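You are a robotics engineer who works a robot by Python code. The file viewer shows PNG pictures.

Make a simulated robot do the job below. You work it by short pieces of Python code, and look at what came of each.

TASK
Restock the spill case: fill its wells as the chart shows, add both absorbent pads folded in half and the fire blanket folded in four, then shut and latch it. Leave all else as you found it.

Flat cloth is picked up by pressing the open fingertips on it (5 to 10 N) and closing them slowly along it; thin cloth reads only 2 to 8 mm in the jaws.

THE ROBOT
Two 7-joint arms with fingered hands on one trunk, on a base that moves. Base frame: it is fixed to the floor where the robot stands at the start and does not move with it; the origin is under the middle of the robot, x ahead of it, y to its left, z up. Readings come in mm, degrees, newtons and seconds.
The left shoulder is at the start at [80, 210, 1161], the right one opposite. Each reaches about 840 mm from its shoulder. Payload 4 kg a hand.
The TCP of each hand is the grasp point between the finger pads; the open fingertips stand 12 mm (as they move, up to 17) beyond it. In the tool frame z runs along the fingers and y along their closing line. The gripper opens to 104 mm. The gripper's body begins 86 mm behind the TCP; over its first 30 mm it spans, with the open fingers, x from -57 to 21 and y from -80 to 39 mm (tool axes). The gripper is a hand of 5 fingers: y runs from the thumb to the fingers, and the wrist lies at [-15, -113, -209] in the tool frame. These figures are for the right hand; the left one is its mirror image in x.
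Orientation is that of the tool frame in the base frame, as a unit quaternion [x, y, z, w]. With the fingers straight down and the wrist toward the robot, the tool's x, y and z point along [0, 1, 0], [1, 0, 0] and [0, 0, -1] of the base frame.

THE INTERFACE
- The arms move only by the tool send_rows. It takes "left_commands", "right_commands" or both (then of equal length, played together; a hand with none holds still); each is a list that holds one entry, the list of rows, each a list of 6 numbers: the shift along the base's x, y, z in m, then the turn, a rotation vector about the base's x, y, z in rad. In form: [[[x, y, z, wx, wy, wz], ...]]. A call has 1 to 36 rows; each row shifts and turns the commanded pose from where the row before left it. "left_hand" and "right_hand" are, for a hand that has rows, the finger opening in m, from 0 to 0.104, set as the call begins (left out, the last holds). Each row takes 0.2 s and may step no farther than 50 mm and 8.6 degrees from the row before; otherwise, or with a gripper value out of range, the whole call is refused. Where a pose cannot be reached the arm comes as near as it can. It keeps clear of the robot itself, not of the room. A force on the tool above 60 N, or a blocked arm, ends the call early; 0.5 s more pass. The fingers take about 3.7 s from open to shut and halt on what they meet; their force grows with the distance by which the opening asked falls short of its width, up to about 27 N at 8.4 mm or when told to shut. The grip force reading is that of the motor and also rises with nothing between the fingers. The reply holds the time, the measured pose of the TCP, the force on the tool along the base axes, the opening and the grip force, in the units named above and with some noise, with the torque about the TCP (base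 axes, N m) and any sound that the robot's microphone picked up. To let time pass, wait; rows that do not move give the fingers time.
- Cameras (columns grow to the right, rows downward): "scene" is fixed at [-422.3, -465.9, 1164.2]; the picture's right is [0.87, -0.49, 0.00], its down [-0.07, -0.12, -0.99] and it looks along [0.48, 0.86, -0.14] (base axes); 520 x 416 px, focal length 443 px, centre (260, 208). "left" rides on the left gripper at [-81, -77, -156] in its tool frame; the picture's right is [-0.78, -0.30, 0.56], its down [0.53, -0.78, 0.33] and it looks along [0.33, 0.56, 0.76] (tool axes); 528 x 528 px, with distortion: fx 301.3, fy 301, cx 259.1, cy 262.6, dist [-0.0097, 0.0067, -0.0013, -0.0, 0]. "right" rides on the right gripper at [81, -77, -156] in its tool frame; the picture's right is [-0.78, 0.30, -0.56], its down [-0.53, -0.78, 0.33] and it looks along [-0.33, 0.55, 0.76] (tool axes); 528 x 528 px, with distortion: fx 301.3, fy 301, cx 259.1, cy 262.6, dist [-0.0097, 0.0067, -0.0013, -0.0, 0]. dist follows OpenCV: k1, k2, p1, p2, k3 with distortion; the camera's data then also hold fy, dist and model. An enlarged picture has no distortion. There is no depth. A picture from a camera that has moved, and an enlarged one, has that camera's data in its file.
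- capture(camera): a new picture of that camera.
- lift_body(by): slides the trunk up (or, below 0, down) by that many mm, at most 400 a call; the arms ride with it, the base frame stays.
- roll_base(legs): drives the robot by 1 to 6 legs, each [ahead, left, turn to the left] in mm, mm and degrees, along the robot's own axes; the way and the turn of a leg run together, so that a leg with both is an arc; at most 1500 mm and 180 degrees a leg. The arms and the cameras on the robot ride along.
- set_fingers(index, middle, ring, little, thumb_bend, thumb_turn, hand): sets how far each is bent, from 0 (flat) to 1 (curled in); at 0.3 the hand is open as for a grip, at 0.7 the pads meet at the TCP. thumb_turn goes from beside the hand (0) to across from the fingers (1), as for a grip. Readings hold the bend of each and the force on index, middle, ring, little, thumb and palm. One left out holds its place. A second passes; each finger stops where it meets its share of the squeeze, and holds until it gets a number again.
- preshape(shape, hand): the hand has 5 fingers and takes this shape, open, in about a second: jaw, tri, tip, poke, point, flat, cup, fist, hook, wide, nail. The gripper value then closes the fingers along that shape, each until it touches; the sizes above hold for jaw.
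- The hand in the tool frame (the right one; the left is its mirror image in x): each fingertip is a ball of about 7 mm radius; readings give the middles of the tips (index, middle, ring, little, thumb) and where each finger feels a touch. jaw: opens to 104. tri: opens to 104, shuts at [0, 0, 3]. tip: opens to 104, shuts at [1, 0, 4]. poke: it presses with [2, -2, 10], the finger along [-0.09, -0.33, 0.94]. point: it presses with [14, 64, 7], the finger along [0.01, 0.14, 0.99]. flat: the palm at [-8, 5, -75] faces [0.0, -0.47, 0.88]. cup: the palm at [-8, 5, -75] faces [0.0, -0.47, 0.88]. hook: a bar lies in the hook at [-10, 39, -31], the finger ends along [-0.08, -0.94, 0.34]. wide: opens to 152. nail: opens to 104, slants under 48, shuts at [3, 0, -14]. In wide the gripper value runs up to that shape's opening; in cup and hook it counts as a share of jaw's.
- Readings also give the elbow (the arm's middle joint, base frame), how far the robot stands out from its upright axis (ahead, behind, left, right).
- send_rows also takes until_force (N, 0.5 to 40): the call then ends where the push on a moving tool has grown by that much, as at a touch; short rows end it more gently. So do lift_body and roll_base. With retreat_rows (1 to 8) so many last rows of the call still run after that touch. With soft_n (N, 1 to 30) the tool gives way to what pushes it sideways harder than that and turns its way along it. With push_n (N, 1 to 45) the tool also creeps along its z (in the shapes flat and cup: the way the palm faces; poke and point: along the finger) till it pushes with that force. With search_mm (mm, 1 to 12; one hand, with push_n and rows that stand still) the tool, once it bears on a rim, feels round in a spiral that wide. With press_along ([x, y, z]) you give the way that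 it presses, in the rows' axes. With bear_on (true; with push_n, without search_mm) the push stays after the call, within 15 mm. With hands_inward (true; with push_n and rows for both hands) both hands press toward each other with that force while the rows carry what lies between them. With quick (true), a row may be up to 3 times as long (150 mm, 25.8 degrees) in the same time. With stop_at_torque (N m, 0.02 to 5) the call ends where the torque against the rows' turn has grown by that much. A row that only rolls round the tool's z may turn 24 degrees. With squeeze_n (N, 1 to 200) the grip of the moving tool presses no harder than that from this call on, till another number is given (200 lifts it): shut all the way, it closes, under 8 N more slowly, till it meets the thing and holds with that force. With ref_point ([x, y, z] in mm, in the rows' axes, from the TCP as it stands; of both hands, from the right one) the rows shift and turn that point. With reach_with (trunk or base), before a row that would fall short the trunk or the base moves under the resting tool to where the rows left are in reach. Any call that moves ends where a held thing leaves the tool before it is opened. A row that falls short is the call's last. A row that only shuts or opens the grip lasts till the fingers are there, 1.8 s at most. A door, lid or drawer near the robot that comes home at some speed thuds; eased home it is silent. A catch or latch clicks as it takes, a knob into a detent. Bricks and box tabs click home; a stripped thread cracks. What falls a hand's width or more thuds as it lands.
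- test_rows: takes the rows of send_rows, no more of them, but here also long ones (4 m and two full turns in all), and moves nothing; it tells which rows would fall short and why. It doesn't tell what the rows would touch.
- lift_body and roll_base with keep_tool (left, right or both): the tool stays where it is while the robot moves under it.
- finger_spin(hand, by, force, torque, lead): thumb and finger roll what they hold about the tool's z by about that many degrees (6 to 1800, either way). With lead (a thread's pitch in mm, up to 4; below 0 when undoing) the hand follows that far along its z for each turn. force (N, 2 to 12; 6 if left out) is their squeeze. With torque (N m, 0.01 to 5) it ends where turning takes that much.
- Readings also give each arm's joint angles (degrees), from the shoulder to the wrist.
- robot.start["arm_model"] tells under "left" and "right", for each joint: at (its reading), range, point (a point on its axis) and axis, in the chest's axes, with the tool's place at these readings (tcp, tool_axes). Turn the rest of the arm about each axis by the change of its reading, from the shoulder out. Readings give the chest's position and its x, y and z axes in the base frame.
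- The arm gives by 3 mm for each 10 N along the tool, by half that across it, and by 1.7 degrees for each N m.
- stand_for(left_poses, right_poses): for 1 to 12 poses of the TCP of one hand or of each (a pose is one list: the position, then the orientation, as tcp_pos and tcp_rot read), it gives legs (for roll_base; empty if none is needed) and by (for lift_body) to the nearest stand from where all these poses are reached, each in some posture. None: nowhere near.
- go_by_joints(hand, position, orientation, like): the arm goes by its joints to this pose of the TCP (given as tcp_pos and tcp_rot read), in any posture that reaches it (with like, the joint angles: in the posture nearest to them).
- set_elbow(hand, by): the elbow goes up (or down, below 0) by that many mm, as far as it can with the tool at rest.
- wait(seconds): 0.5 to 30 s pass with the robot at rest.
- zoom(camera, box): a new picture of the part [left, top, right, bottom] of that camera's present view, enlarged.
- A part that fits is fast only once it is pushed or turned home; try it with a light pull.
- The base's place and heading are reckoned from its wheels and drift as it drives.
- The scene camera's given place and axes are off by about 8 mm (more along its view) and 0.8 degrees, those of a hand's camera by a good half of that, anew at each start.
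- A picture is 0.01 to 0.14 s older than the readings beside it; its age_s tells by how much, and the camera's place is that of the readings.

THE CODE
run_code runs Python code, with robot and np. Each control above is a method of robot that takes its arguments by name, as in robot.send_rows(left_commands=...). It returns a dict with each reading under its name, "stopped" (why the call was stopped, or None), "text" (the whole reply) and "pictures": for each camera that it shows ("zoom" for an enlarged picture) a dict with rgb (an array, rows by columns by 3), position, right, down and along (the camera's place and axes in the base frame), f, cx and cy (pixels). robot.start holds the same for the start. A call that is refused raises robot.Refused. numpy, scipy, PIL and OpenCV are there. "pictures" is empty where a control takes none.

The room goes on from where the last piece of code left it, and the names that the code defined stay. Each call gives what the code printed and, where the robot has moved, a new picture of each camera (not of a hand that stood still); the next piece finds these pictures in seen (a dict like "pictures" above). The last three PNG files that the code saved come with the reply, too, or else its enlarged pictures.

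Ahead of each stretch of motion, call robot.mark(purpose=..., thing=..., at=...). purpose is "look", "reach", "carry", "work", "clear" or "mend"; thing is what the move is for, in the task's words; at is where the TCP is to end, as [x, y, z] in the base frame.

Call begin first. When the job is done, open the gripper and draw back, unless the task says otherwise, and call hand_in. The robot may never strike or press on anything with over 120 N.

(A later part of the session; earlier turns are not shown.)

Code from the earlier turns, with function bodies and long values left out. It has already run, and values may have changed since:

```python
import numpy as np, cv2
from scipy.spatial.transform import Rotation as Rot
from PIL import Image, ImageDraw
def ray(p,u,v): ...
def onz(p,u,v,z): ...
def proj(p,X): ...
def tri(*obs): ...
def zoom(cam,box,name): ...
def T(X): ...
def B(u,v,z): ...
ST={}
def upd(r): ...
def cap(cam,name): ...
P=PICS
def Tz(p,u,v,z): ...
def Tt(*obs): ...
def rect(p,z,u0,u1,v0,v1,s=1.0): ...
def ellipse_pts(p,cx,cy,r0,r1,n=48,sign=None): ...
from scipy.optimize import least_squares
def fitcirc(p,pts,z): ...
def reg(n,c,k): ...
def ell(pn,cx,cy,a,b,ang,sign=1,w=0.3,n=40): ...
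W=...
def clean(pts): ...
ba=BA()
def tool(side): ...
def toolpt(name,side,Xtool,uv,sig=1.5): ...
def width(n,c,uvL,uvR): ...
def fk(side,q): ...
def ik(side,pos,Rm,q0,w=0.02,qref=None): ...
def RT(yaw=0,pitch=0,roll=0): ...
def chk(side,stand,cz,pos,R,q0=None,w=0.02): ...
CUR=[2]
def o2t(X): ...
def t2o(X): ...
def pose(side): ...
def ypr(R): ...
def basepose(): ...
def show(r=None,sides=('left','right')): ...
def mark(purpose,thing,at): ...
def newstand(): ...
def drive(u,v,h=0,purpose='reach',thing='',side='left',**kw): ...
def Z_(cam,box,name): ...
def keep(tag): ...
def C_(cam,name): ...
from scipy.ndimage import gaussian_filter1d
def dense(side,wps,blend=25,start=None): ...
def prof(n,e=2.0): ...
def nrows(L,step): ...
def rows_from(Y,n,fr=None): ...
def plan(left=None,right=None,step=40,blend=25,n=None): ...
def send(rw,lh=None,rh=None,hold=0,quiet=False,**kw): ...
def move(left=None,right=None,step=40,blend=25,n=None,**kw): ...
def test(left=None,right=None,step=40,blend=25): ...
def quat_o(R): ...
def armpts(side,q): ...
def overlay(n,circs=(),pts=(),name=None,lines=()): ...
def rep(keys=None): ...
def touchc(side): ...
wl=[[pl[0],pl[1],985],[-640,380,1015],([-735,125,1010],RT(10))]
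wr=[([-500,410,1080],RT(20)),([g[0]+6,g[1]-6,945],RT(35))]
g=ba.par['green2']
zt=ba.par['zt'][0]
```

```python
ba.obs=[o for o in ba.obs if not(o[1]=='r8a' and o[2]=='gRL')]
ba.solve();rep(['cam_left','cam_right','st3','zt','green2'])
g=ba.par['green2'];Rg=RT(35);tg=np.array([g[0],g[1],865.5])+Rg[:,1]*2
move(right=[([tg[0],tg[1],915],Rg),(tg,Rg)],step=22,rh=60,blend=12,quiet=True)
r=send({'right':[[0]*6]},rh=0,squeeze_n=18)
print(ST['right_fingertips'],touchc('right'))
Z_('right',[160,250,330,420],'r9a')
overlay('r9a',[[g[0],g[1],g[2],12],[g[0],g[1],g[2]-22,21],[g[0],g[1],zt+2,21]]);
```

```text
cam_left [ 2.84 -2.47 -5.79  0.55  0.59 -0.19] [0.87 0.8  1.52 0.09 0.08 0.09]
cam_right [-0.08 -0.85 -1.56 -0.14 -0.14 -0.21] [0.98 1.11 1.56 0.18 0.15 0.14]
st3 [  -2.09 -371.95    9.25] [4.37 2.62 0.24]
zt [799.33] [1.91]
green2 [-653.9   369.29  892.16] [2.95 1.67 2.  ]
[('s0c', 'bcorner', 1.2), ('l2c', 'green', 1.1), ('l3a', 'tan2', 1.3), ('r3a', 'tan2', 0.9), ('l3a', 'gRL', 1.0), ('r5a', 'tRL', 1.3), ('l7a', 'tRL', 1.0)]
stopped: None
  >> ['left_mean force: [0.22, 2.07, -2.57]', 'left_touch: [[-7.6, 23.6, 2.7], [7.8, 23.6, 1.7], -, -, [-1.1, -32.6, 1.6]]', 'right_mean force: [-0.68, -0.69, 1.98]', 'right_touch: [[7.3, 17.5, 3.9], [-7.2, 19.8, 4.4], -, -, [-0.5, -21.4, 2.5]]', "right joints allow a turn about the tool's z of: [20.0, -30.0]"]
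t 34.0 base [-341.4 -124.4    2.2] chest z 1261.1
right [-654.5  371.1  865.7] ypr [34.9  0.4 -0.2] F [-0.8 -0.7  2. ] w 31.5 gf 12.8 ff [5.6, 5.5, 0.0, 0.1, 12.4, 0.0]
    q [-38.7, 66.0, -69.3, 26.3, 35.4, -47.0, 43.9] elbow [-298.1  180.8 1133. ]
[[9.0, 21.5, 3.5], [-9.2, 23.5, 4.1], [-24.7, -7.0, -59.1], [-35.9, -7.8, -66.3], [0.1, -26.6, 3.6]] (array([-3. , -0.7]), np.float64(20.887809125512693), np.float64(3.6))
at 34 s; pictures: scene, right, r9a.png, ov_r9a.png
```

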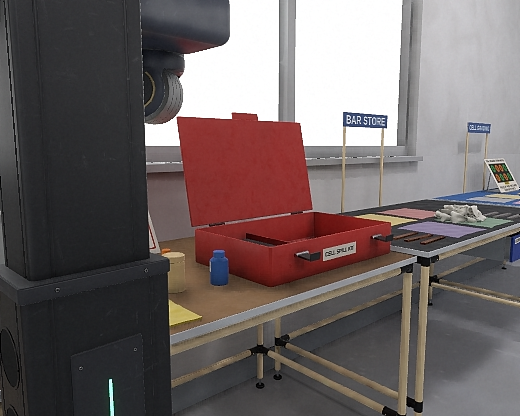

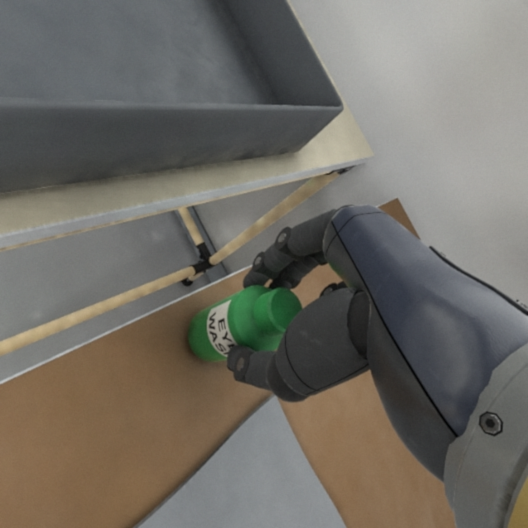

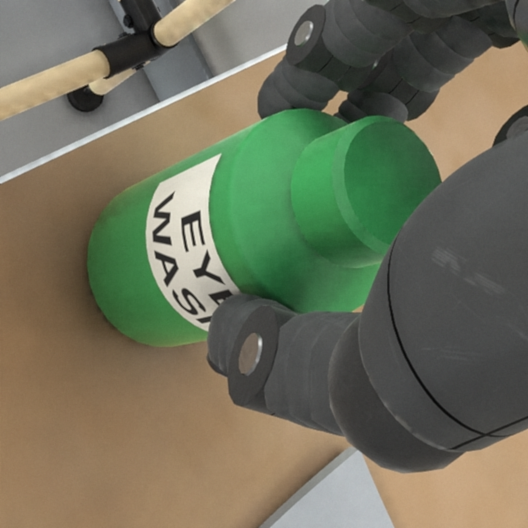

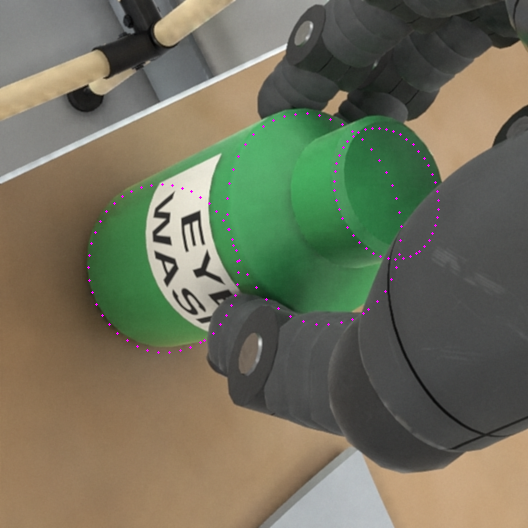

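```python
CAMT={'left':(np.array([-81,-77,-156.]),np.array([[-0.78,-0.30,0.56],[0.53,-0.78,0.33],[0.33,0.56,0.76]])),'right':(np.array([81,-77,-156.]),np.array([[-0.78,0.30,-0.56],[-0.53,-0.78,0.33],[-0.33,0.55,0.76]]))}
def vis(side,pos,R,X):
    o,M=CAMT[side];Y=((np.array(X,float)-pos)@R-o)@M.T;return np.round(Y[...,:2]/Y[...,2:]*301+[259,263])
WN=list(W);WP=np.array([ba.par['w_'+k][:3] for k in WN]);print(dict(zip(WN,WP)))
print({k:ba.par[k] for k in ('white','orange','blue','tan','green')})
SA=(150,-170,0)
for pos,yaw in (([600,230,1020],0),([600,230,1020],20),([620,200,1020],30)):
    print(pos,yaw,vis('right',pos,RT(yaw),WP).tolist(),chk('right',SA,1260,pos,RT(yaw))[::2])
for pos,yaw in (([60,260,1020],-10),([150,250,1020],-30),([408,374,950],-40),([408,374,885],-40)):
    print(pos,yaw,vis('left',pos,RT(yaw),WP).tolist(),chk('left',SA,1260,pos,RT(yaw))[::2])
```

```text
{'tanL': array([321.4, 375.3, 847.5]), 'tanR': array([411.6, 374.9, 847.6]), 'greenM': array([321.2, 279.8, 847.5]), 'blue': array([411.3, 279.6, 847.5]), 'orange': array([366.1, 211.5, 847.5]), 'white': array([320.9, 144.2, 847.5]), 'greenF': array([410.8, 144.2, 847.4])}
{'white': array([ 38.6, 391.3, 885.9]), 'orange': array([ 97.6, 336.7, 884.3]), 'blue': array([181.6, 205.1, 888.3]), 'tan': array([ 59.5, 236.1, 892.8]), 'green': array([-217.5,  511.1,  892.1])}
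[600, 230, 1020] 0 [[-7.0, 96.0], [79.0, 154.0], [-97.0, 150.0], [15.0, 213.0], [-113.0, 239.0], [-313.0, 280.0], [-131.0, 346.0]] (array([  61. ,   32.1,  -12.7,  106.2,   35.1, -106.8,  -29. ]), np.float64(8.24254476924483))
[600, 230, 1020] 20 [[104.0, 101.0], [152.0, 160.0], [25.0, 121.0], [85.0, 189.0], [-17.0, 179.0], [-159.0, 165.0], [-70.0, 255.0]] (array([  78.3,   41.3,  -34.2,   97.5,   57.8, -103.1,  -38.4]), np.float64(11.92780323748977))
[620, 200, 1020] 30 [[160.0, 98.0], [193.0, 152.0], [92.0, 103.0], [132.0, 166.0], [51.0, 143.0], [-54.0, 113.0], [-3.0, 195.0]] (array([  85.9,   45.6,  -38.9,   92.7,   68.1, -105.4,  -49.5]), np.float64(9.555501120900828))
[60, 260, 1020] -10 [[473.0, 118.0], [551.0, 51.0], [565.0, 159.0], [667.0, 80.0], [721.0, 158.0], [790.0, 260.0], [969.0, 154.0]] (array([ -56. ,   28.4,   42.8,  121.8,  -19.5, -103.5,  -11. ]), np.float64(11.45234944947957))
[150, 250, 1020] -30 [[339.0, 183.0], [375.0, 126.0], [409.0, 204.0], [452.0, 136.0], [502.0, 185.0], [568.0, 250.0], [626.0, 158.0]] (array([ -12.3,   27.3,  -19.9,  115.4,    7.4, -103.9,    7.4]), np.float64(11.088106654425985))
[408, 374, 950] -40 [[285.0, 434.0], [326.0, 336.0], [400.0, 525.0], [447.0, 394.0], [565.0, 545.0], [784.0, 829.0], [833.0, 577.0]] (array([-35.2,  62.3, -29.2,  38.6,  17. , -60.9,  15. ]), np.float64(36.642146886183205))
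[408, 374, 885] -40 [[239.0, 443.0], [291.0, 323.0], [373.0, 569.0], [437.0, 394.0], [604.0, 615.0], [1032.0, 1186.0], [1082.0, 707.0]] (array([-35.5,  60.3, -35.5,  30.4,  20.6, -50.1,  16.6]), np.float64(28.42712939461597))
at 34 s; pictures: none, as the robot has not moved
```

```python
pr=pose('right')[0]
wr=[[pr[0],pr[1],965],([-520,340,1015],RT(25)),([-150,275,1020],RT(5))]
mark('carry','green eye-wash bottle',wr[-1][0])
move(right=wr,blend=50)
print(ST['right_fingertips'])
show(drive(150,-170,0,'carry','green bottle and tan tub',side='right'))
```

```text
stopped: None
  >> ['left_touch: [[-8.1, 24.2, 2.8], [7.7, 23.7, 1.8], -, -, [-0.6, -32.3, 1.4]]', 'right_touch: [[7.6, 17.8, 3.9], [-7.6, 18.9, 4.6], -, -, [-0.8, -21.5, 2.9]]', "right joints allow a turn about the tool's z of: [30.0, -230.0]"]
t 38.9 base [-341.5 -124.4    2.2] chest z 1260.3
right [-149.5  275.3 1019.7] ypr [ 5.5 -0.3  0.2] F [-1.4  0.2 -1. ] w 31.2 gf 17.5 ff [9.2, 9.4, 0.0, 0.1, 18.1, 0.0]
    q [73.0, 56.7, -84.9, 133.1, 39.9, -89.8, 44.0] elbow [ 107.6   27.6 1094. ]
[[9.0, 21.5, 3.5], [-9.2, 23.5, 4.1], [-24.3, -3.8, -66.1], [-37.1, -5.3, -69.8], [0.1, -26.6, 3.6]]
stopped: None
  >> ['left_touch: [[-6.8, 24.3, 3.5], [8.0, 23.8, 1.8], -, -, [-1.5, -31.9, 1.6]]', 'right_touch: [[7.4, 18.6, 4.2], [-6.4, 18.8, 4.5], -, -, [0.1, -22.3, 2.8]]']
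t 42.0 base [ 157.3 -169.9    0.1] chest z 1260.3
left [-229.    94.4 1009.9] ypr [8. 0. 0.] F [-0.   1.7 -2.2] w 46.0 gf 19.8 ff [10.2, 10.0, 0.0, 0.0, 19.2, 0.0]
    q [99.4, 11.8, -33.4, 135.5, 41.9, -115.3, -29.1] elbow [ -96.1 -109.4  963. ]
right [ 360.2  224.5 1019.9] ypr [ 3.5 -0.3  0.2] F [-0.1 -0.4 -0.3] w 30.8 gf 18.2 ff [9.1, 8.9, 0.0, 0.1, 17.3, 0.0]
    q [73.0, 56.7, -84.9, 133.1, 39.9, -89.8, 44.1] elbow [ 610.6  -32.  1094. ]
at 42 s; pictures: scene, right, left
```

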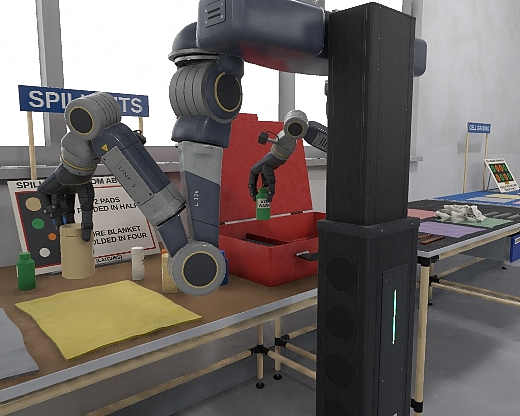

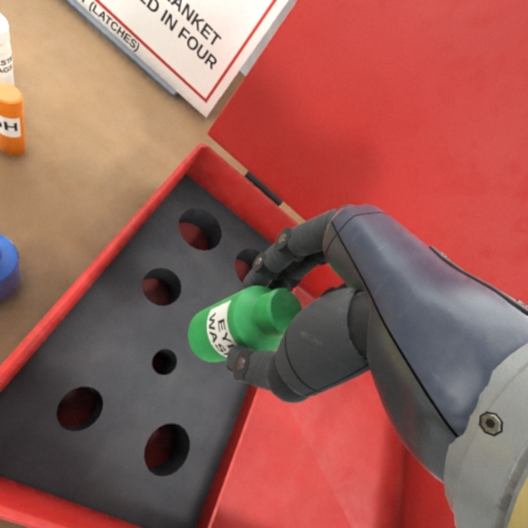

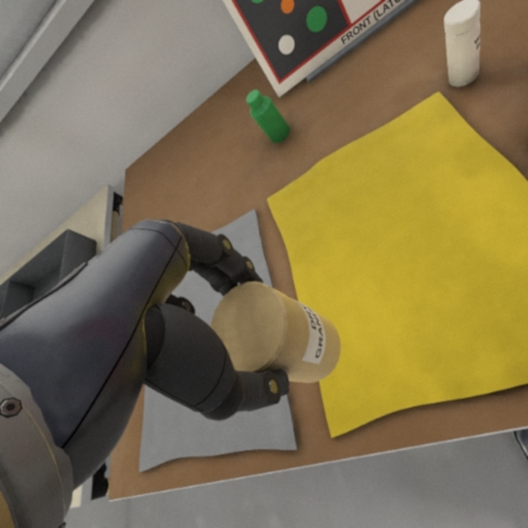

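```python
keep('10')
Z_('right',[40,190,340,490],'r10a')
Z_('scene',[235,170,305,226],'s10a')
Z_('left',[228,0,528,300],'l10a')
def snapcirc(n,c,w=6,sign=1,n_=48,skip=None):
    g=cv2.GaussianBlur(P[n]['rgb'].astype(np.float32),(0,0),0.9);t=np.linspace(0,2*np.pi,n_,endpoint=False)
    q=ba.proj(n,np.c_[c[0]+c[3]*np.cos(t),c[1]+c[3]*np.sin(t),c[2]+0*t]);tn=np.roll(q,-1,0)-np.roll(q,1,0);nn=np.c_[tn[:,1],-tn[:,0]];nn/=np.linalg.norm(nn,axis=1)[:,None]
    nn*=np.sign(((q-q.mean(0))*nn).sum(1))[:,None];out=[]
    rs=np.arange(-w,w+.01,0.2)
    for p_,d in zip(q,nn):
        if not(3<p_[0]<g.shape[1]-4 and 3<p_[1]<g.shape[0]-4): continue
        xs=(p_[0]+rs*d[0]).astype(np.float32)[None];ys=(p_[1]+rs*d[1]).astype(np.float32)[None]
        v=cv2.remap(g,xs,ys,cv2.INTER_LINEAR,borderMode=cv2.BORDER_REPLICATE)[0];dv=gaussian_filter1d(v,3,axis=0,order=1,mode='nearest')
        sc=np.linalg.norm(dv,axis=1) if sign is None else sign*dv.sum(1);i=np.argmax(sc)
        if 2<i<len(rs)-3 and (skip is None or not skip(xs[0,i],ys[0,i])): out.append((xs[0,i],ys[0,i]))
    return np.array(out)
overlay('r10a',[ba.par['w_'+k] for k in WN]);
```

```text
at 42 s; pictures: s10a.png, l10a.png, ov_r10a.png
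```

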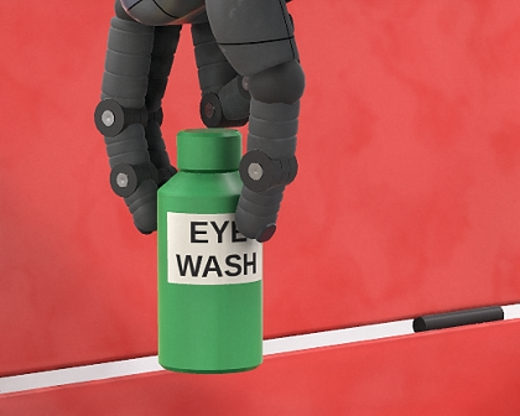

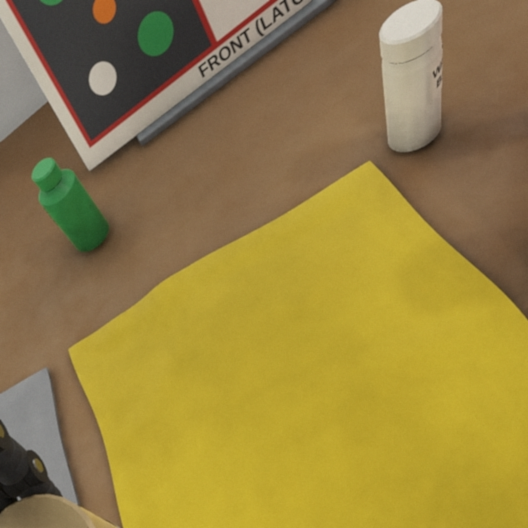

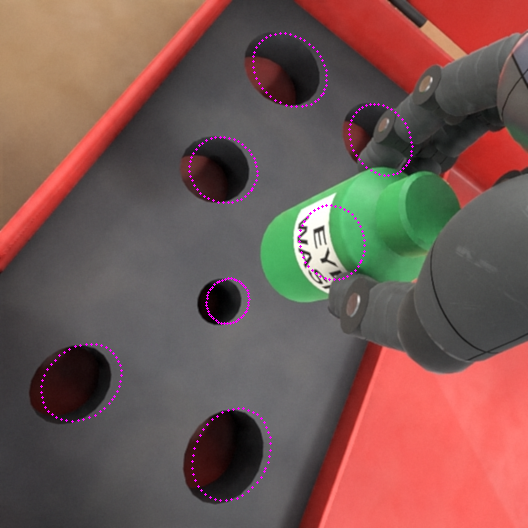

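```python
E2={'tanL':(282,68,40,34,45),'greenM':(215,169,34,33,0),'orange':(219,302,22,23,0),'white':(70,384,44,35,-40),'greenF':(224,456,49,38,-65)}
for nm,e in E2.items():
    ba.circle('w_'+nm,'r10a',clean(ell('r10a',*e,w=0.15)),sig=0.35)
ba.point('yRR',('l10a',370,160));ba.point('yRL',('l10a',68,350));ba.point('gRR',('l10a',47,367));ba.point('white',('l10a',410,20),sig=1.5);ba.point('green',('l10a',43,169))
ba.edge('left10',[(110,499),(515,431)],1.5)
import time;t0=time.time();print(ba.solve(),time.time()-t0);rep(['cam_left','cam_right','st4','zt']+['w_'+k for k in WN]+['white','orange','blue','tan','green']);show()
def held(side,c,h,r,tilt=(0,0)):
    # circle in the tool frame -> points in the table frame
    p,R=pose(side);t=np.linspace(0,2*np.pi,60)
    return p+np.c_[c[0]+tilt[0]*h+r*np.cos(t),c[1]+tilt[1]*h+r*np.sin(t),h+0*t]@R.T
def ov2(n,ptsets,circs=(),name=None):
    im=overlay(n,circs,name=name)
    for X in ptsets:
        for x,y in ba.proj(n,X):
            if np.isfinite(x): cv2.circle(im,(int(round(x)),int(round(y))),1,(0,0,255),-1)
    Image.fromarray(im).save((name or 'ov_'+n)+'.png')
hs=[held('right',(-2.7,-0.7),h,r) for h,r in ((-26.5,12),(-4.5,21),(64.5,21))]
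ov2('r10a',hs,[ba.par['w_'+k] for k in WN]);ov2('s10a',hs)
Z_('right',[170,260,320,410],'r10b');ov2('r10b',hs)
```

```text
50.11998797576303 3.302363634109497
cam_left [ 2.96 -2.33 -5.53  0.62  0.57 -0.1 ] [0.85 0.78 1.48 0.09 0.07 0.08]
cam_right [-0.43 -0.94 -2.27 -0.24 -0.04 -0.13] [0.93 0.98 1.49 0.16 0.13 0.13]
st4 [   3.   -368.98    9.12] [2.43 1.07 0.12]
zt [799.93] [1.77]
w_tanL [320.03 375.6  847.35  29.88] [2.02 1.23 1.64 0.16]
w_tanR [410.62 375.79 847.43  29.88] [2.11 1.26 1.65 0.17]
w_greenM [320.22 280.23 847.36  22.02] [1.97 1.02 1.65 0.14]
w_blue [410.7  280.38 847.35  25.76] [2.07 1.08 1.64 0.14]
w_orange [365.62 212.08 847.34  12.91] [1.95 0.91 1.64 0.1 ]
w_white [320.62 144.67 847.34  17.54] [1.96 0.79 1.65 0.13]
w_greenF [410.83 144.86 847.27  21.98] [1.99 0.89 1.64 0.12]
white [ 38.64 390.62 887.41] [2.24 2.09 2.33]
orange [ 97.12 336.26 884.6 ] [2.63 2.66 3.14]
blue [181.06 204.57 888.83] [2.63 1.64 2.49]
tan [ 59.1  235.7  893.15] [2.1  1.28 1.67]
green [-217.52  511.94  892.99] [2.15 2.5  1.96]
[('s0c', 'bcorner', 1.2), ('l2c', 'yRR', 1.0), ('l1a', 'white', 1.7), ('l1a', 'tan', 1.0), ('l2c', 'green', 1.4), ('l3a', 'tan2', 1.4), ('l3a', 'gRL', 1.0), ('l4a', 'tan2', 1.0), ('r5a', 'tRL', 1.2), ('l10a', 'yRR', 1.0), ('l10a', 'white', 1.3)]
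t 42.0 base [ 162.  -166.6    0.2] chest z 1260.3
left [-225.    96.8 1009.9] ypr [8.1 0.  0. ] F [-0.   1.7 -2.2] w 46.0 gf 19.8 ff [10.2, 10.0, 0.0, 0.0, 19.2, 0.0]
    q [99.4, 11.8, -33.4, 135.5, 41.9, -115.3, -29.1] elbow [ -91.6 -106.7  963. ]
right [ 363.9  228.3 1019.9] ypr [ 3.6 -0.3  0.2] F [-0.1 -0.4 -0.3] w 30.8 gf 18.2 ff [9.1, 8.9, 0.0, 0.1, 17.3, 0.0]
    q [73.0, 56.7, -84.9, 133.1, 39.9, -89.8, 44.1] elbow [ 614.9  -27.6 1094. ]
at 42 s; pictures: ov_s10a.png, r10b.png, ov_r10b.png
```

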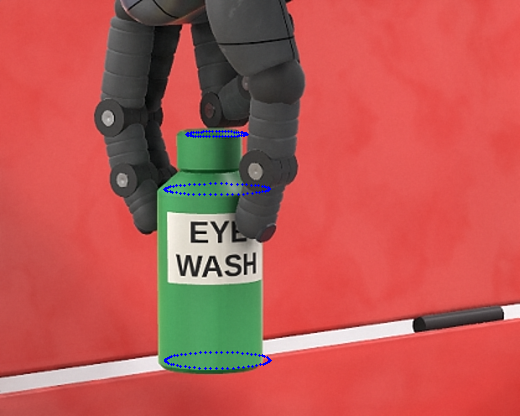

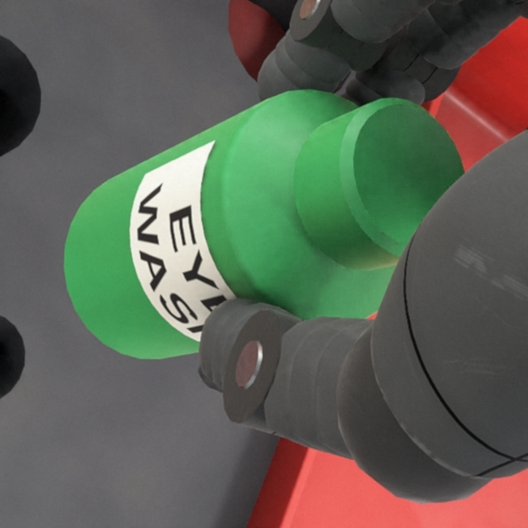

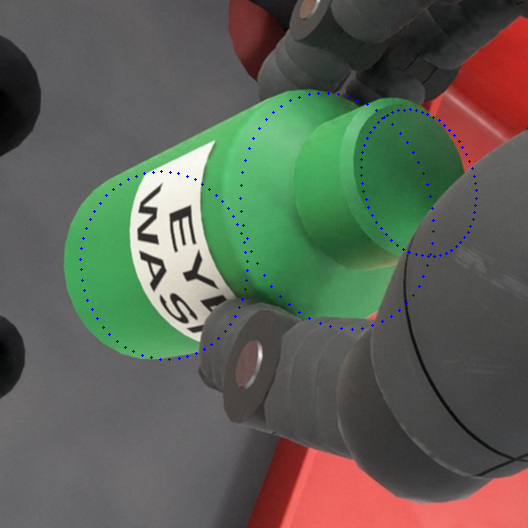

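```python
from scipy.spatial import ConvexHull
def hull_pts(n,side,x,prof_,pr=None):
    p,R=pr or pose(side);t=np.linspace(0,2*np.pi,120,endpoint=False);A=[];H=[]
    for h,r in prof_:
        A.append(p+np.c_[x[0]+x[2]*h+r*np.cos(t),x[1]+x[3]*h+r*np.sin(t),h+0*t-(x[2]*r*np.cos(t)+x[3]*r*np.sin(t))]@R.T)
    q=ba.proj(n,np.vstack(A));hl=ConvexHull(q);return q[hl.vertices],hl.equations
def fitheld(n,side,hb,r,x0=(0,-1.5,0,0),w=(14,6,4),hmin=8,ch=1.5,save=True,use=None):
    prof_=[(hmin,r),(hb-ch,r),(hb,r-ch)];x=np.array(x0,float);x0=x.copy()
    g=cv2.GaussianBlur(P[n]['rgb'].astype(np.float32),(0,0),0.9);p,R=pose(side)
    for ww in w:
        q,eq=hull_pts(n,side,x,prof_);q=np.vstack([q,q[:1]]);s=np.r_[0,np.cumsum(np.linalg.norm(np.diff(q,axis=0),axis=1))]
        ss=np.arange(0,s[-1],7);Q=np.c_[np.interp(ss,s,q[:,0]),np.interp(ss,s,q[:,1])]
        a=ba.proj(n,p+R@[x[0],x[1],hmin]);b=ba.proj(n,p+R@[x[0],x[1],hb]);ax=(b-a)/np.linalg.norm(b-a)
        E=[];rs=np.arange(-ww,ww+.01,0.2)
        for p_ in Q:
            if (p_-a)@ax<0: continue
            d=eq[np.argmax(eq[:,:2]@p_+eq[:,2]),:2]
            xs=(p_[0]+rs*d[0]).astype(np.float32)[None];ys=(p_[1]+rs*d[1]).astype(np.float32)[None]
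            v=cv2.remap(g,xs,ys,cv2.INTER_LINEAR,borderMode=cv2.BORDER_REPLICATE)[0];sc=np.linalg.norm(gaussian_filter1d(v,3,axis=0,order=1,mode='nearest'),axis=1);i=np.argmax(sc)
            if 2<i<len(rs)-3 and sc[i]>0.8 and (use is None or use(xs[0,i],ys[0,i])): E.append((xs[0,i],ys[0,i]))
        E=np.array(E)
        def f(x):
            _,eq=hull_pts(n,side,x,prof_);d=(E@eq[:,:2].T+eq[:,2]).max(1)/0.8
            return np.r_[d/np.power(1+d*d,0.4),(x[:2]-x0[:2])/3,x[2:]/0.02]
        s_=least_squares(f,x,diff_step=None,x_scale=[1,1,.02,.02]);x=s_.x
    q,eq=hull_pts(n,side,x,prof_);d=(E@eq[:,:2].T+eq[:,2]).max(1)
    if save:
        im=P[n]['rgb'].copy();cv2.polylines(im,[np.round(q).astype(np.int32)],True,(0,0,255),1)
        for (u_,v_),dd in zip(E,d): cv2.circle(im,(int(round(u_)),int(round(v_))),1,(255,0,255) if abs(dd)<1.5 else (255,255,0),-1)
        Image.fromarray(im).save('fit_'+n+'.png')
    print('held: at grip',x[:2].round(2),'tilt deg',np.degrees(x[2:]).round(2),'foot',(x[:2]+x[2:]*hb).round(2),'inliers',(abs(d)<1.5).sum(),'/',len(d))
    return x
xg=fitheld('r10b','right',65.7,21,x0=(0,-1,0,0))
xg2=fitheld('r10b','right',65.7,20.6,x0=(0,-1,0,0),save=False)
xs_=fitheld('s10a','right',65.7,21,x0=(0,-1,0,0),hmin=15)
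```

```text
held: at grip [ 0.8 -1.8] tilt deg [ 0.1 -0.5] foot [ 1.  -2.4] inliers 70 / 72
held: at grip [ 0.2 -0. ] tilt deg [ 1.1 -2.5] foot [ 1.5 -2.9] inliers 63 / 76
held: at grip [ 3.9 -3.1] tilt deg [-0.8  0.8] foot [ 3.  -2.2] inliers 50 / 51
at 42 s; pictures: fit_r10b.png, fit_s10a.png
```

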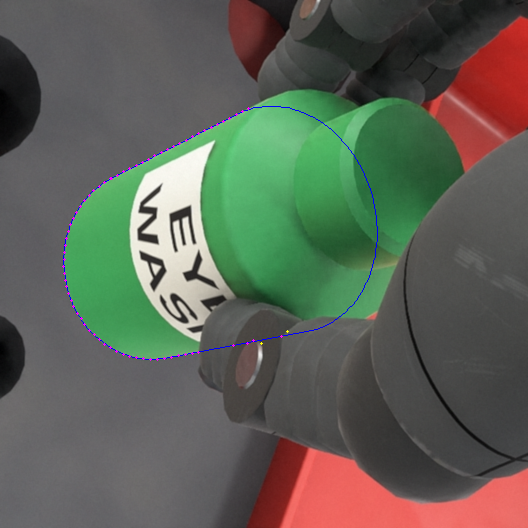

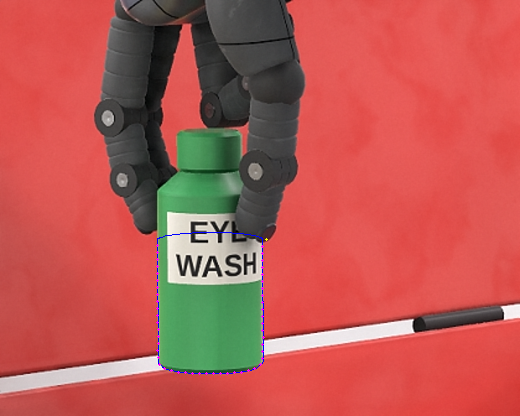

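```python
HELD={}
def target(side,well,clear,yaw):
    x,hb,r=HELD[side];R=RT(yaw);w=ba.par['w_'+well]
    ax=R@np.array([x[2],x[3],1.]);ax/=np.linalg.norm(ax);cr=np.cross(ax,[0,0,-1.]);R=Rot.from_rotvec(cr).as_matrix()@R
    foot=np.array([x[0]+x[2]*hb,x[1]+x[3]*hb,hb]);return np.array([w[0],w[1],w[2]+clear])-R@foot,R
def footpos(side):
    x,hb,r=HELD[side];p,R=pose(side);return p+R@np.array([x[0]+x[2]*hb,x[1]+x[3]*hb,hb])
def box(side,X,half):
    q=ba.proj(side+'_now',X);return [q[0]-half,q[1]-half,q[0]+half,q[1]+half]
def Zat(cam,X,half,name):
    p=robot.capture(camera=cam)['pictures'][cam];P[cam+'_now']=p;reg(cam+'_now',cam,CUR[0]);q=ba.proj(cam+'_now',X);H,Wd=p['rgb'].shape[:2];hy=half*H/Wd
    cx=np.clip(q[0],half,Wd-half);cy=np.clip(q[1],hy,H-hy)
    return Z_(cam,[cx-half,cy-hy,cx+half,cy+hy],name)
HELD['right']=(xg,65.7,21)
tp,tR=target('right','greenM',10,0)
mark('carry','green eye-wash bottle',tp-[0,0,52])
move(right=[(tp+[0,0,35],tR),(tp,tR)],step=28,blend=30)
print(footpos('right'))
Zat('right',footpos('right'),90,'r11a')
overlay('r11a',[ba.par['w_'+k] for k in WN]);
```

```text
stopped: None
  >> ['left_touch: [[-8.4, 24.8, 3.0], [8.0, 23.7, 3.2], -, -, [-0.7, -32.2, 1.6]]', 'right_touch: [[7.2, 17.7, 4.2], [-6.9, 19.0, 3.9], -, -, [0.7, -21.8, 2.6]]', "right joints allow a turn about the tool's z of: [50.0, -220.0]"]
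t 43.9 base [ 162.2 -166.5    0.2] chest z 1260.8
right [322.  281.2 922.9] ypr [-0.2  0.7 -0.2] F [-0.7 -0.9  0.1] w 30.8 gf 18.5 ff [9.0, 8.8, 0.0, 0.0, 17.2, 0.0]
    q [63.6, 47.2, -99.6, 116.6, 17.4, -78.3, 53.1] elbow [ 577.7   -0.4 1059. ]
[321.2 279.6 857.2]
at 44 s; pictures: scene, right, r11a.png, ov_r11a.png
```

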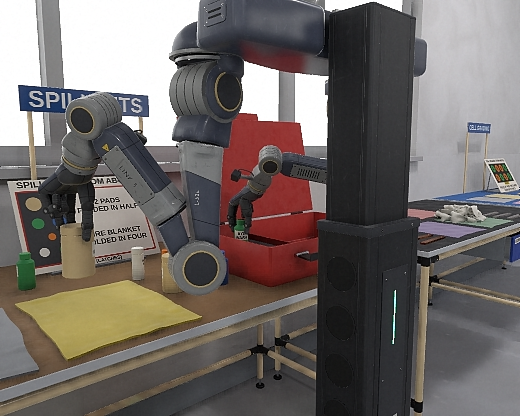

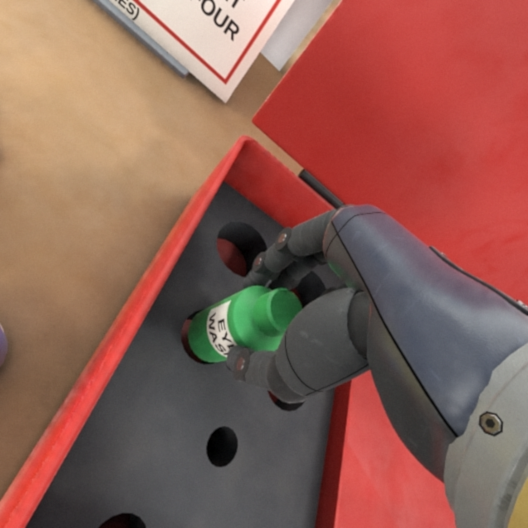

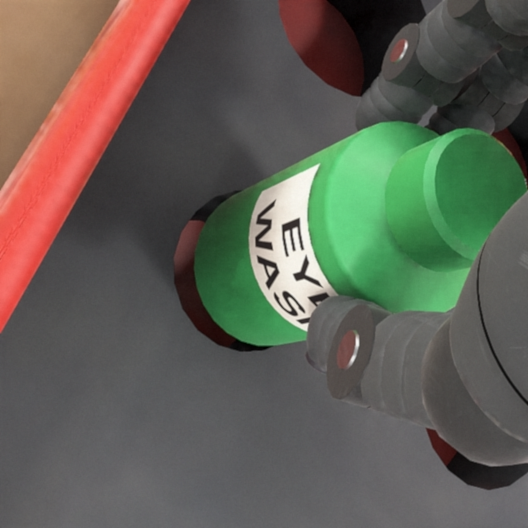

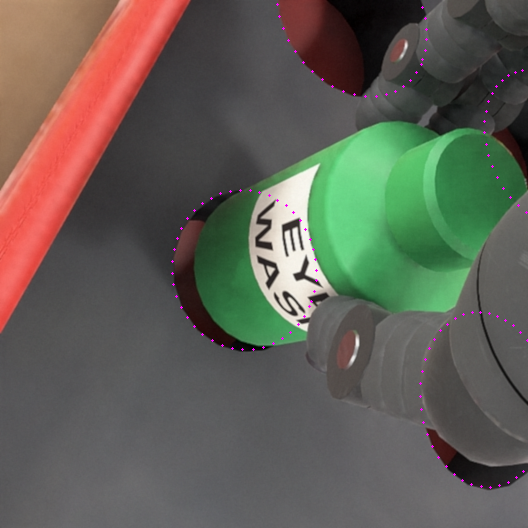

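```python
def insert(side,well,yaw,off=(0,0),zend=801,uf=6):
    w=ba.par['w_'+well];o=np.array([off[0],off[1],0])
    a,R=target(side,well,4,yaw);b,_=target(side,well,zend-w[2],yaw)
    Y1,L1=dense(side,[(a+o,R)]);r1=rows_from(Y1,2)
    Y2,L2=dense(side,[(b+o,R)],start=(a+o,R));r2=rows_from(Y2,10,np.linspace(0,1,11))
    r=send({side:r1+r2},until_force=uf);print('foot',footpos(side),'well',w[:3]);return r
r=insert('right','greenM',0)
```

```text
stopped: stopped in row 12 (right hand): the force on the tool changed by as much as was asked; the commanded pose now lies on the row's line, as far along as the tool got
  >> ['left_touch: [[-7.9, 24.2, 3.2], [8.1, 24.3, 2.0], -, -, [-0.9, -32.3, 2.3]]', 'right_touch: [[6.8, 17.4, 3.9], [-6.7, 19.3, 3.9], -, -, [0.2, -21.8, 2.9]]', "right joints allow a turn about the tool's z of: [70.0, -50.0]", "stopped in row 12 (right hand): the force on the tool changed by as much as was asked; the commanded pose now lies on the row's line, as far along as the tool got"]
t 47.1 base [ 162.2 -166.5    0.2] chest z 1260.8
right [321.3 282.1 870.7] ypr [ 0.3  0.2 -0. ] F [-0.8 -1.4  0.7] w 30.8 gf 18.0 ff [9.8, 9.1, 0.0, 0.1, 18.1, 0.0]
    q [67.6, 43.2, -107.1, 110.2, 11.9, -69.6, 53.2] elbow [ 570.5  -19.5 1046. ]
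foot [320.3 280.  805. ] well [320.2 280.2 847.4]
at 47 s; pictures: scene, right
```

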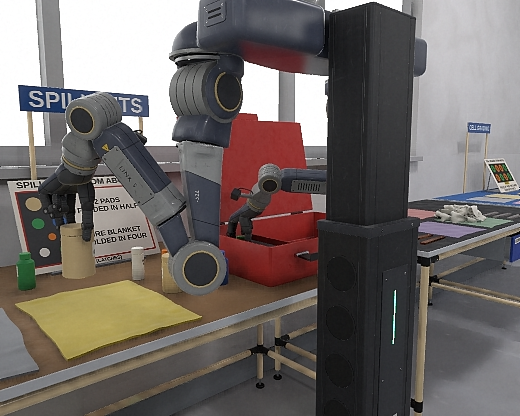

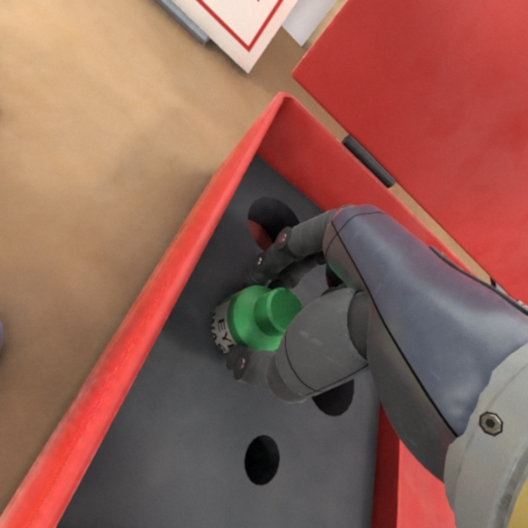

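```python
def release(side,w):
    return send({side:[[0]*6]},**{side[0]+'h':w},quiet=True)
p=pose('right')[0]
mark('clear','green eye-wash bottle',[p[0],p[1],950])
release('right',56);print(ST['right_gripper_width'],ST['right_finger forces'])
c=ba.par['tan'];Rg=RT(20)
mark('reach','tan tub (dry granules)',[c[0],c[1],c[2]-11])
move(right=[[p[0],p[1],945],([200,255,975],RT(10)),([c[0]+4,c[1],940],Rg)],blend=40,rh=62,step=36)
Zat('right',[c[0],c[1],860],75,'r12a')
overlay('r12a',[list(c)+[27.5],[c[0],c[1],801.5,29]]);
```

```text
57.0 [0.0, 0.1, 0.0, 0.0, 0.0, 0.1]
stopped: None
  >> ['left_touch: [[-9.0, 24.1, 2.8], [8.3, 24.7, 2.0], -, -, [-0.8, -31.9, 2.4]]', "right joints allow a turn about the tool's z of: [110.0, -220.0]"]
t 52.0 base [ 162.2 -166.5    0.2] chest z 1260.8
right [ 63.5 235.3 938.7] ypr [19.8  0.1  0.1] F [-0.1 -0.4  1.6] w 63.5 gf 0.0 ff [0.0, 0.1, 0.2, 0.1, 0.0, 0.1]
    q [4.7, 50.6, -82.0, 101.1, 17.3, -88.5, 66.1] elbow [ 407.4  144.4 1068. ]
at 52 s; pictures: scene, right, r12a.png, ov_r12a.png
```

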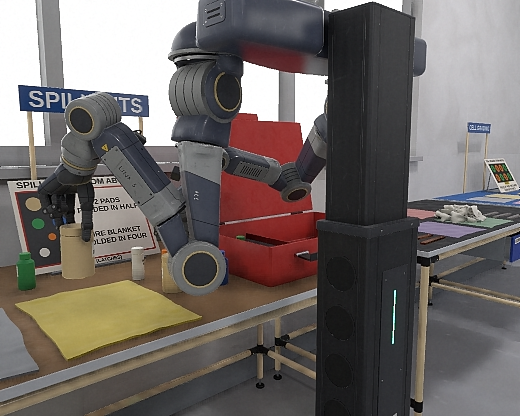

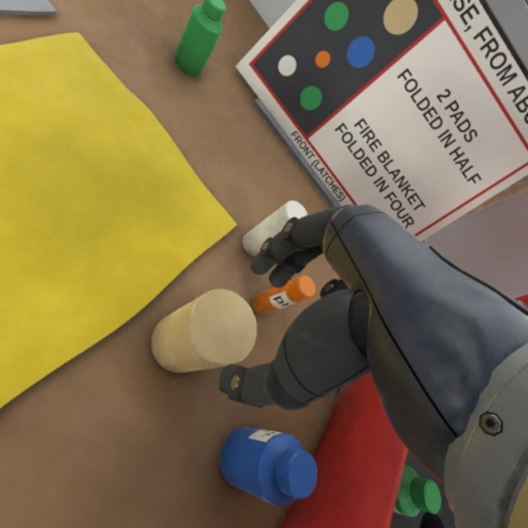

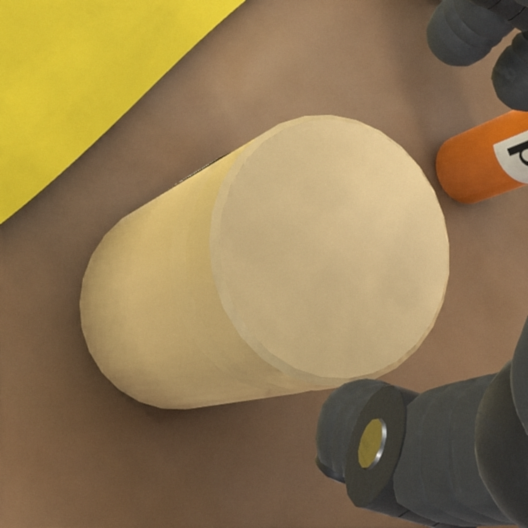

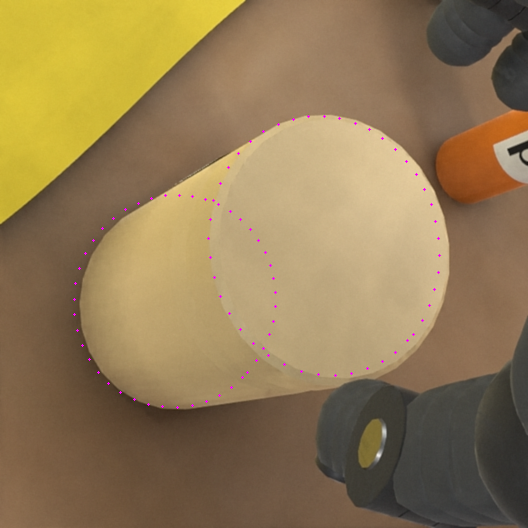

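```python
keep('12')
def fitstand(n,c,prof_,w=(14,6,4),save=True,use=None):
    g=cv2.GaussianBlur(P[n]['rgb'].astype(np.float32),(0,0),0.9);x=np.array(c[:2],float);t=np.linspace(0,2*np.pi,120,endpoint=False)
    def hull(x):
        q=ba.proj(n,np.vstack([np.c_[x[0]+r*np.cos(t),x[1]+r*np.sin(t),z+0*t] for z,r in prof_]));h=ConvexHull(q);return q[h.vertices],h.equations
    for ww in w:
        q,eq=hull(x);q=np.vstack([q,q[:1]]);s=np.r_[0,np.cumsum(np.linalg.norm(np.diff(q,axis=0),axis=1))]
        ss=np.arange(0,s[-1],6);Q=np.c_[np.interp(ss,s,q[:,0]),np.interp(ss,s,q[:,1])];E=[];rs=np.arange(-ww,ww+.01,0.2)
        for p_ in Q:
            d=eq[np.argmax(eq[:,:2]@p_+eq[:,2]),:2]
            xs=(p_[0]+rs*d[0]).astype(np.float32)[None];ys=(p_[1]+rs*d[1]).astype(np.float32)[None]
            v=cv2.remap(g,xs,ys,cv2.INTER_LINEAR,borderMode=cv2.BORDER_REPLICATE)[0];sc=np.linalg.norm(gaussian_filter1d(v,3,axis=0,order=1,mode='nearest'),axis=1);i=np.argmax(sc)
            if 2<i<len(rs)-3 and sc[i]>0.8 and (use is None or use(xs[0,i],ys[0,i])): E.append((xs[0,i],ys[0,i]))
        E=np.array(E)
        def f(x):
            _,eq=hull(x);d=(E@eq[:,:2].T+eq[:,2]).max(1)/1.5;return d/np.power(1+d*d,0.4)
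        x=least_squares(f,x).x
    q,eq=hull(x);d=(E@eq[:,:2].T+eq[:,2]).max(1)
    if save:
        im=P[n]['rgb'].copy();cv2.polylines(im,[np.round(q).astype(np.int32)],True,(0,0,255),1)
        for (u_,v_),dd in zip(E,d): cv2.circle(im,(int(round(u_)),int(round(v_))),1,(255,0,255) if abs(dd)<2 else (255,255,0),-1)
        Image.fromarray(im).save('fit_'+n+'.png')
    print('stands at',x.round(2),'was',np.array(c[:2]).round(2),'inliers',(abs(d)<2).sum(),'/',len(d));return x
PR={'tan':[(800,27.5),(801.5,29),(891.5,29),(893,27.5)],'green':[(800,19.5),(801.5,21),(869,21)],'blue':[(800,23.5),(801.5,25),(866,25)],'white':[(800,15),(801.5,16.5),(885.5,16.5),(887,15)],'orange':[(800,10.5),(801.5,12),(883,12),(884.5,10.5)]}
POS={}
POS['tan']=fitstand('r12a',ba.par['tan'],PR['tan'])
Zat('right',[181,205,850],65,'r12b');POS['blue']=fitstand('r12b',ba.par['blue'],PR['blue'])
overlay('r12b',[list(POS['blue'])+[z,r] for z,r in ((888.8,14),(866,25),(801.5,25))]);
Zat('right',[80,350,850],65,'r12c');POS['orange']=fitstand('r12c',ba.par['orange'],PR['orange'])
```

```text
stands at [ 61.  236.8] was [ 59.1 235.7] inliers 164 / 174
stands at [183.8 206. ] was [181.1 204.6] inliers 114 / 148
stands at [ 98.5 338.1] was [ 97.1 336.3] inliers 92 / 100
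at 52 s; pictures: ov_r12b.png, r12c.png, fit_r12c.png
```

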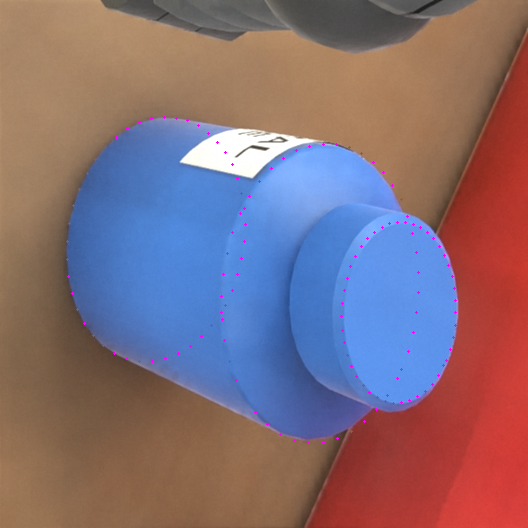

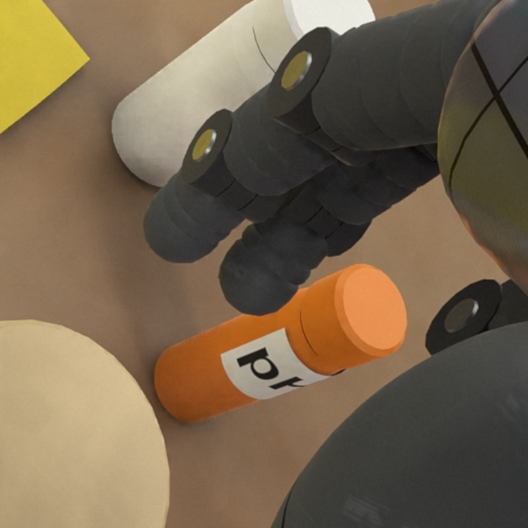

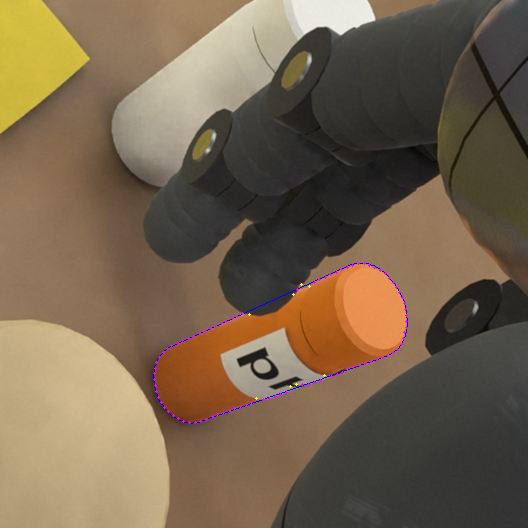

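```python
def grasp(side,xy,z,yaw,wopen,dy=2.0,sq=18,step=16):
    Rg=RT(yaw);tg=np.array([xy[0],xy[1],z])+Rg[:,1]*dy;p=pose(side)[0]
    kw={side[0]+'h':wopen}
    r=move(**{side:[([tg[0],tg[1],p[2]-12],Rg),(tg,Rg)]},step=step,blend=8,quiet=True,**kw)
    if r.get('stopped'): show(r);return r
    r=send({side:[[0]*6]},**{side[0]+'h':0},squeeze_n=sq);print(ST[side+'_fingertips']);return r
grasp('right',POS['tan'],882,20,76,dy=2.5,sq=20,step=14)
hb=pose('right')[0][2]-800
```

```text
stopped: None
  >> ['left_mean force: [-0.22, 1.45, -2.0]', 'left_touch: [[-8.2, 23.7, 2.8], [7.7, 23.5, 2.1], -, -, [-2.0, -31.4, 1.9]]', 'right_mean force: [-0.64, -1.11, 1.06]', 'right_touch: [[7.9, 24.0, 2.5], [-8.9, 25.3, 1.3], -, -, [0.4, -31.7, 2.7]]', "right joints allow a turn about the tool's z of: [120.0, -210.0]"]
t 56.2 base [ 162.2 -166.5    0.2] chest z 1261.1
right [ 60.4 239.9 882.8] ypr [19.8  0.1  0.1] F [-0.8 -1.1  1. ] w 46.4 gf 20.2 ff [9.5, 9.4, 0.0, 0.0, 19.5, 0.0]
    q [6.4, 45.9, -87.4, 94.7, 12.0, -79.9, 67.5] elbow [ 412.   128.5 1052. ]
[[7.9, 27.8, 4.4], [-9.3, 29.6, 4.4], [-24.0, -6.4, -60.5], [-35.5, -8.6, -66.3], [1.0, -36.6, 3.2]]
at 56 s; pictures: scene, right
```

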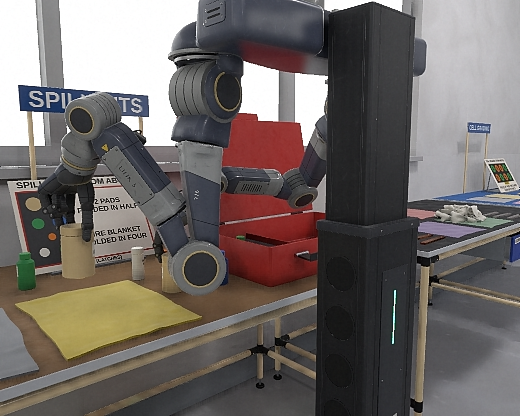

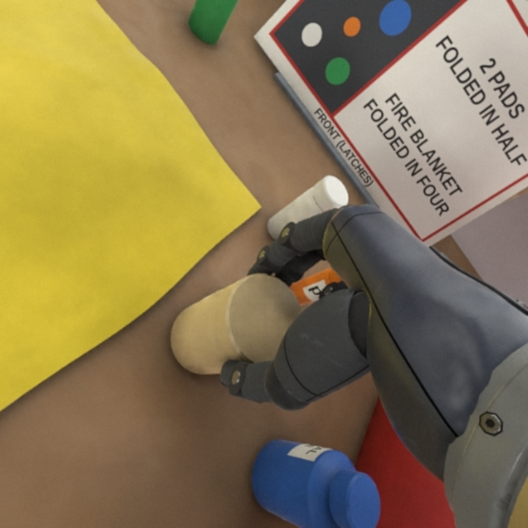

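```python
print('rim RL',ba.tri(('right10',201,145),('right1',54,77),('s1a',50,127)),'FL',ba.tri(('r1b',62,358),('l1b',420,112),('s1a',297,186)))
HELD['right']=(np.array([0,-2.8,0,0]),hb,29)
tp,tR=target('right','tanL',10,10);p=pose('right')[0]
mark('carry','tan tub (dry granules)',tp-[0,0,52])
move(right=[[p[0],p[1],985],([160,285,1030],RT(15)),(np.array([tp[0]-12,tp[1]-8,1025]),tR),(tp+[0,0,35],tR),(tp,tR)],step=36,blend=36)
Zat('right',footpos('right'),90,'r13a')
x=fitheld('r13a','right',hb,29,x0=HELD['right'][0],w=(8,5,3));HELD['right']=(x,hb,29);print(footpos('right'))
overlay('r13a',[ba.par['w_'+k] for k in WN]);
```

```text
rim RL (array([258.7, 433.3, 907.8]), [1.5, 1.1, 0.7]) FL (array([255.7,  82.1, 909.2]), [3.9, 1.5, 2.7])
stopped: None
  >> ['left_touch: [[-8.0, 24.5, 3.5], [7.9, 23.6, 2.0], -, -, [-0.2, -32.2, 2.0]]', 'right_touch: [[7.7, 25.0, 2.7], [-8.5, 24.2, 2.5], -, -, [-1.4, -32.0, 2.9]]', "right joints allow a turn about the tool's z of: [150.0, -180.0]"]
t 60.4 base [ 162.2 -166.5    0.2] chest z 1261.3
right [319.5 377.9 941.2] ypr [10.3 -0.3 -0.4] F [-0.4 -1.1 -0.2] w 45.6 gf 20.1 ff [9.3, 10.1, 0.0, 0.0, 20.0, 0.1]
    q [46.9, 48.4, -75.1, 96.8, 31.0, -73.2, 28.5] elbow [ 543.9   54.7 1058. ]
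held: at grip [-0.1 -3.3] tilt deg [0.3 0.7] foot [ 0.4 -2.3] inliers 71 / 73
[320.2 375.3 858.4]
at 60 s; pictures: scene, right, r13a.png, fit_r13a.png, ov_r13a.png
```

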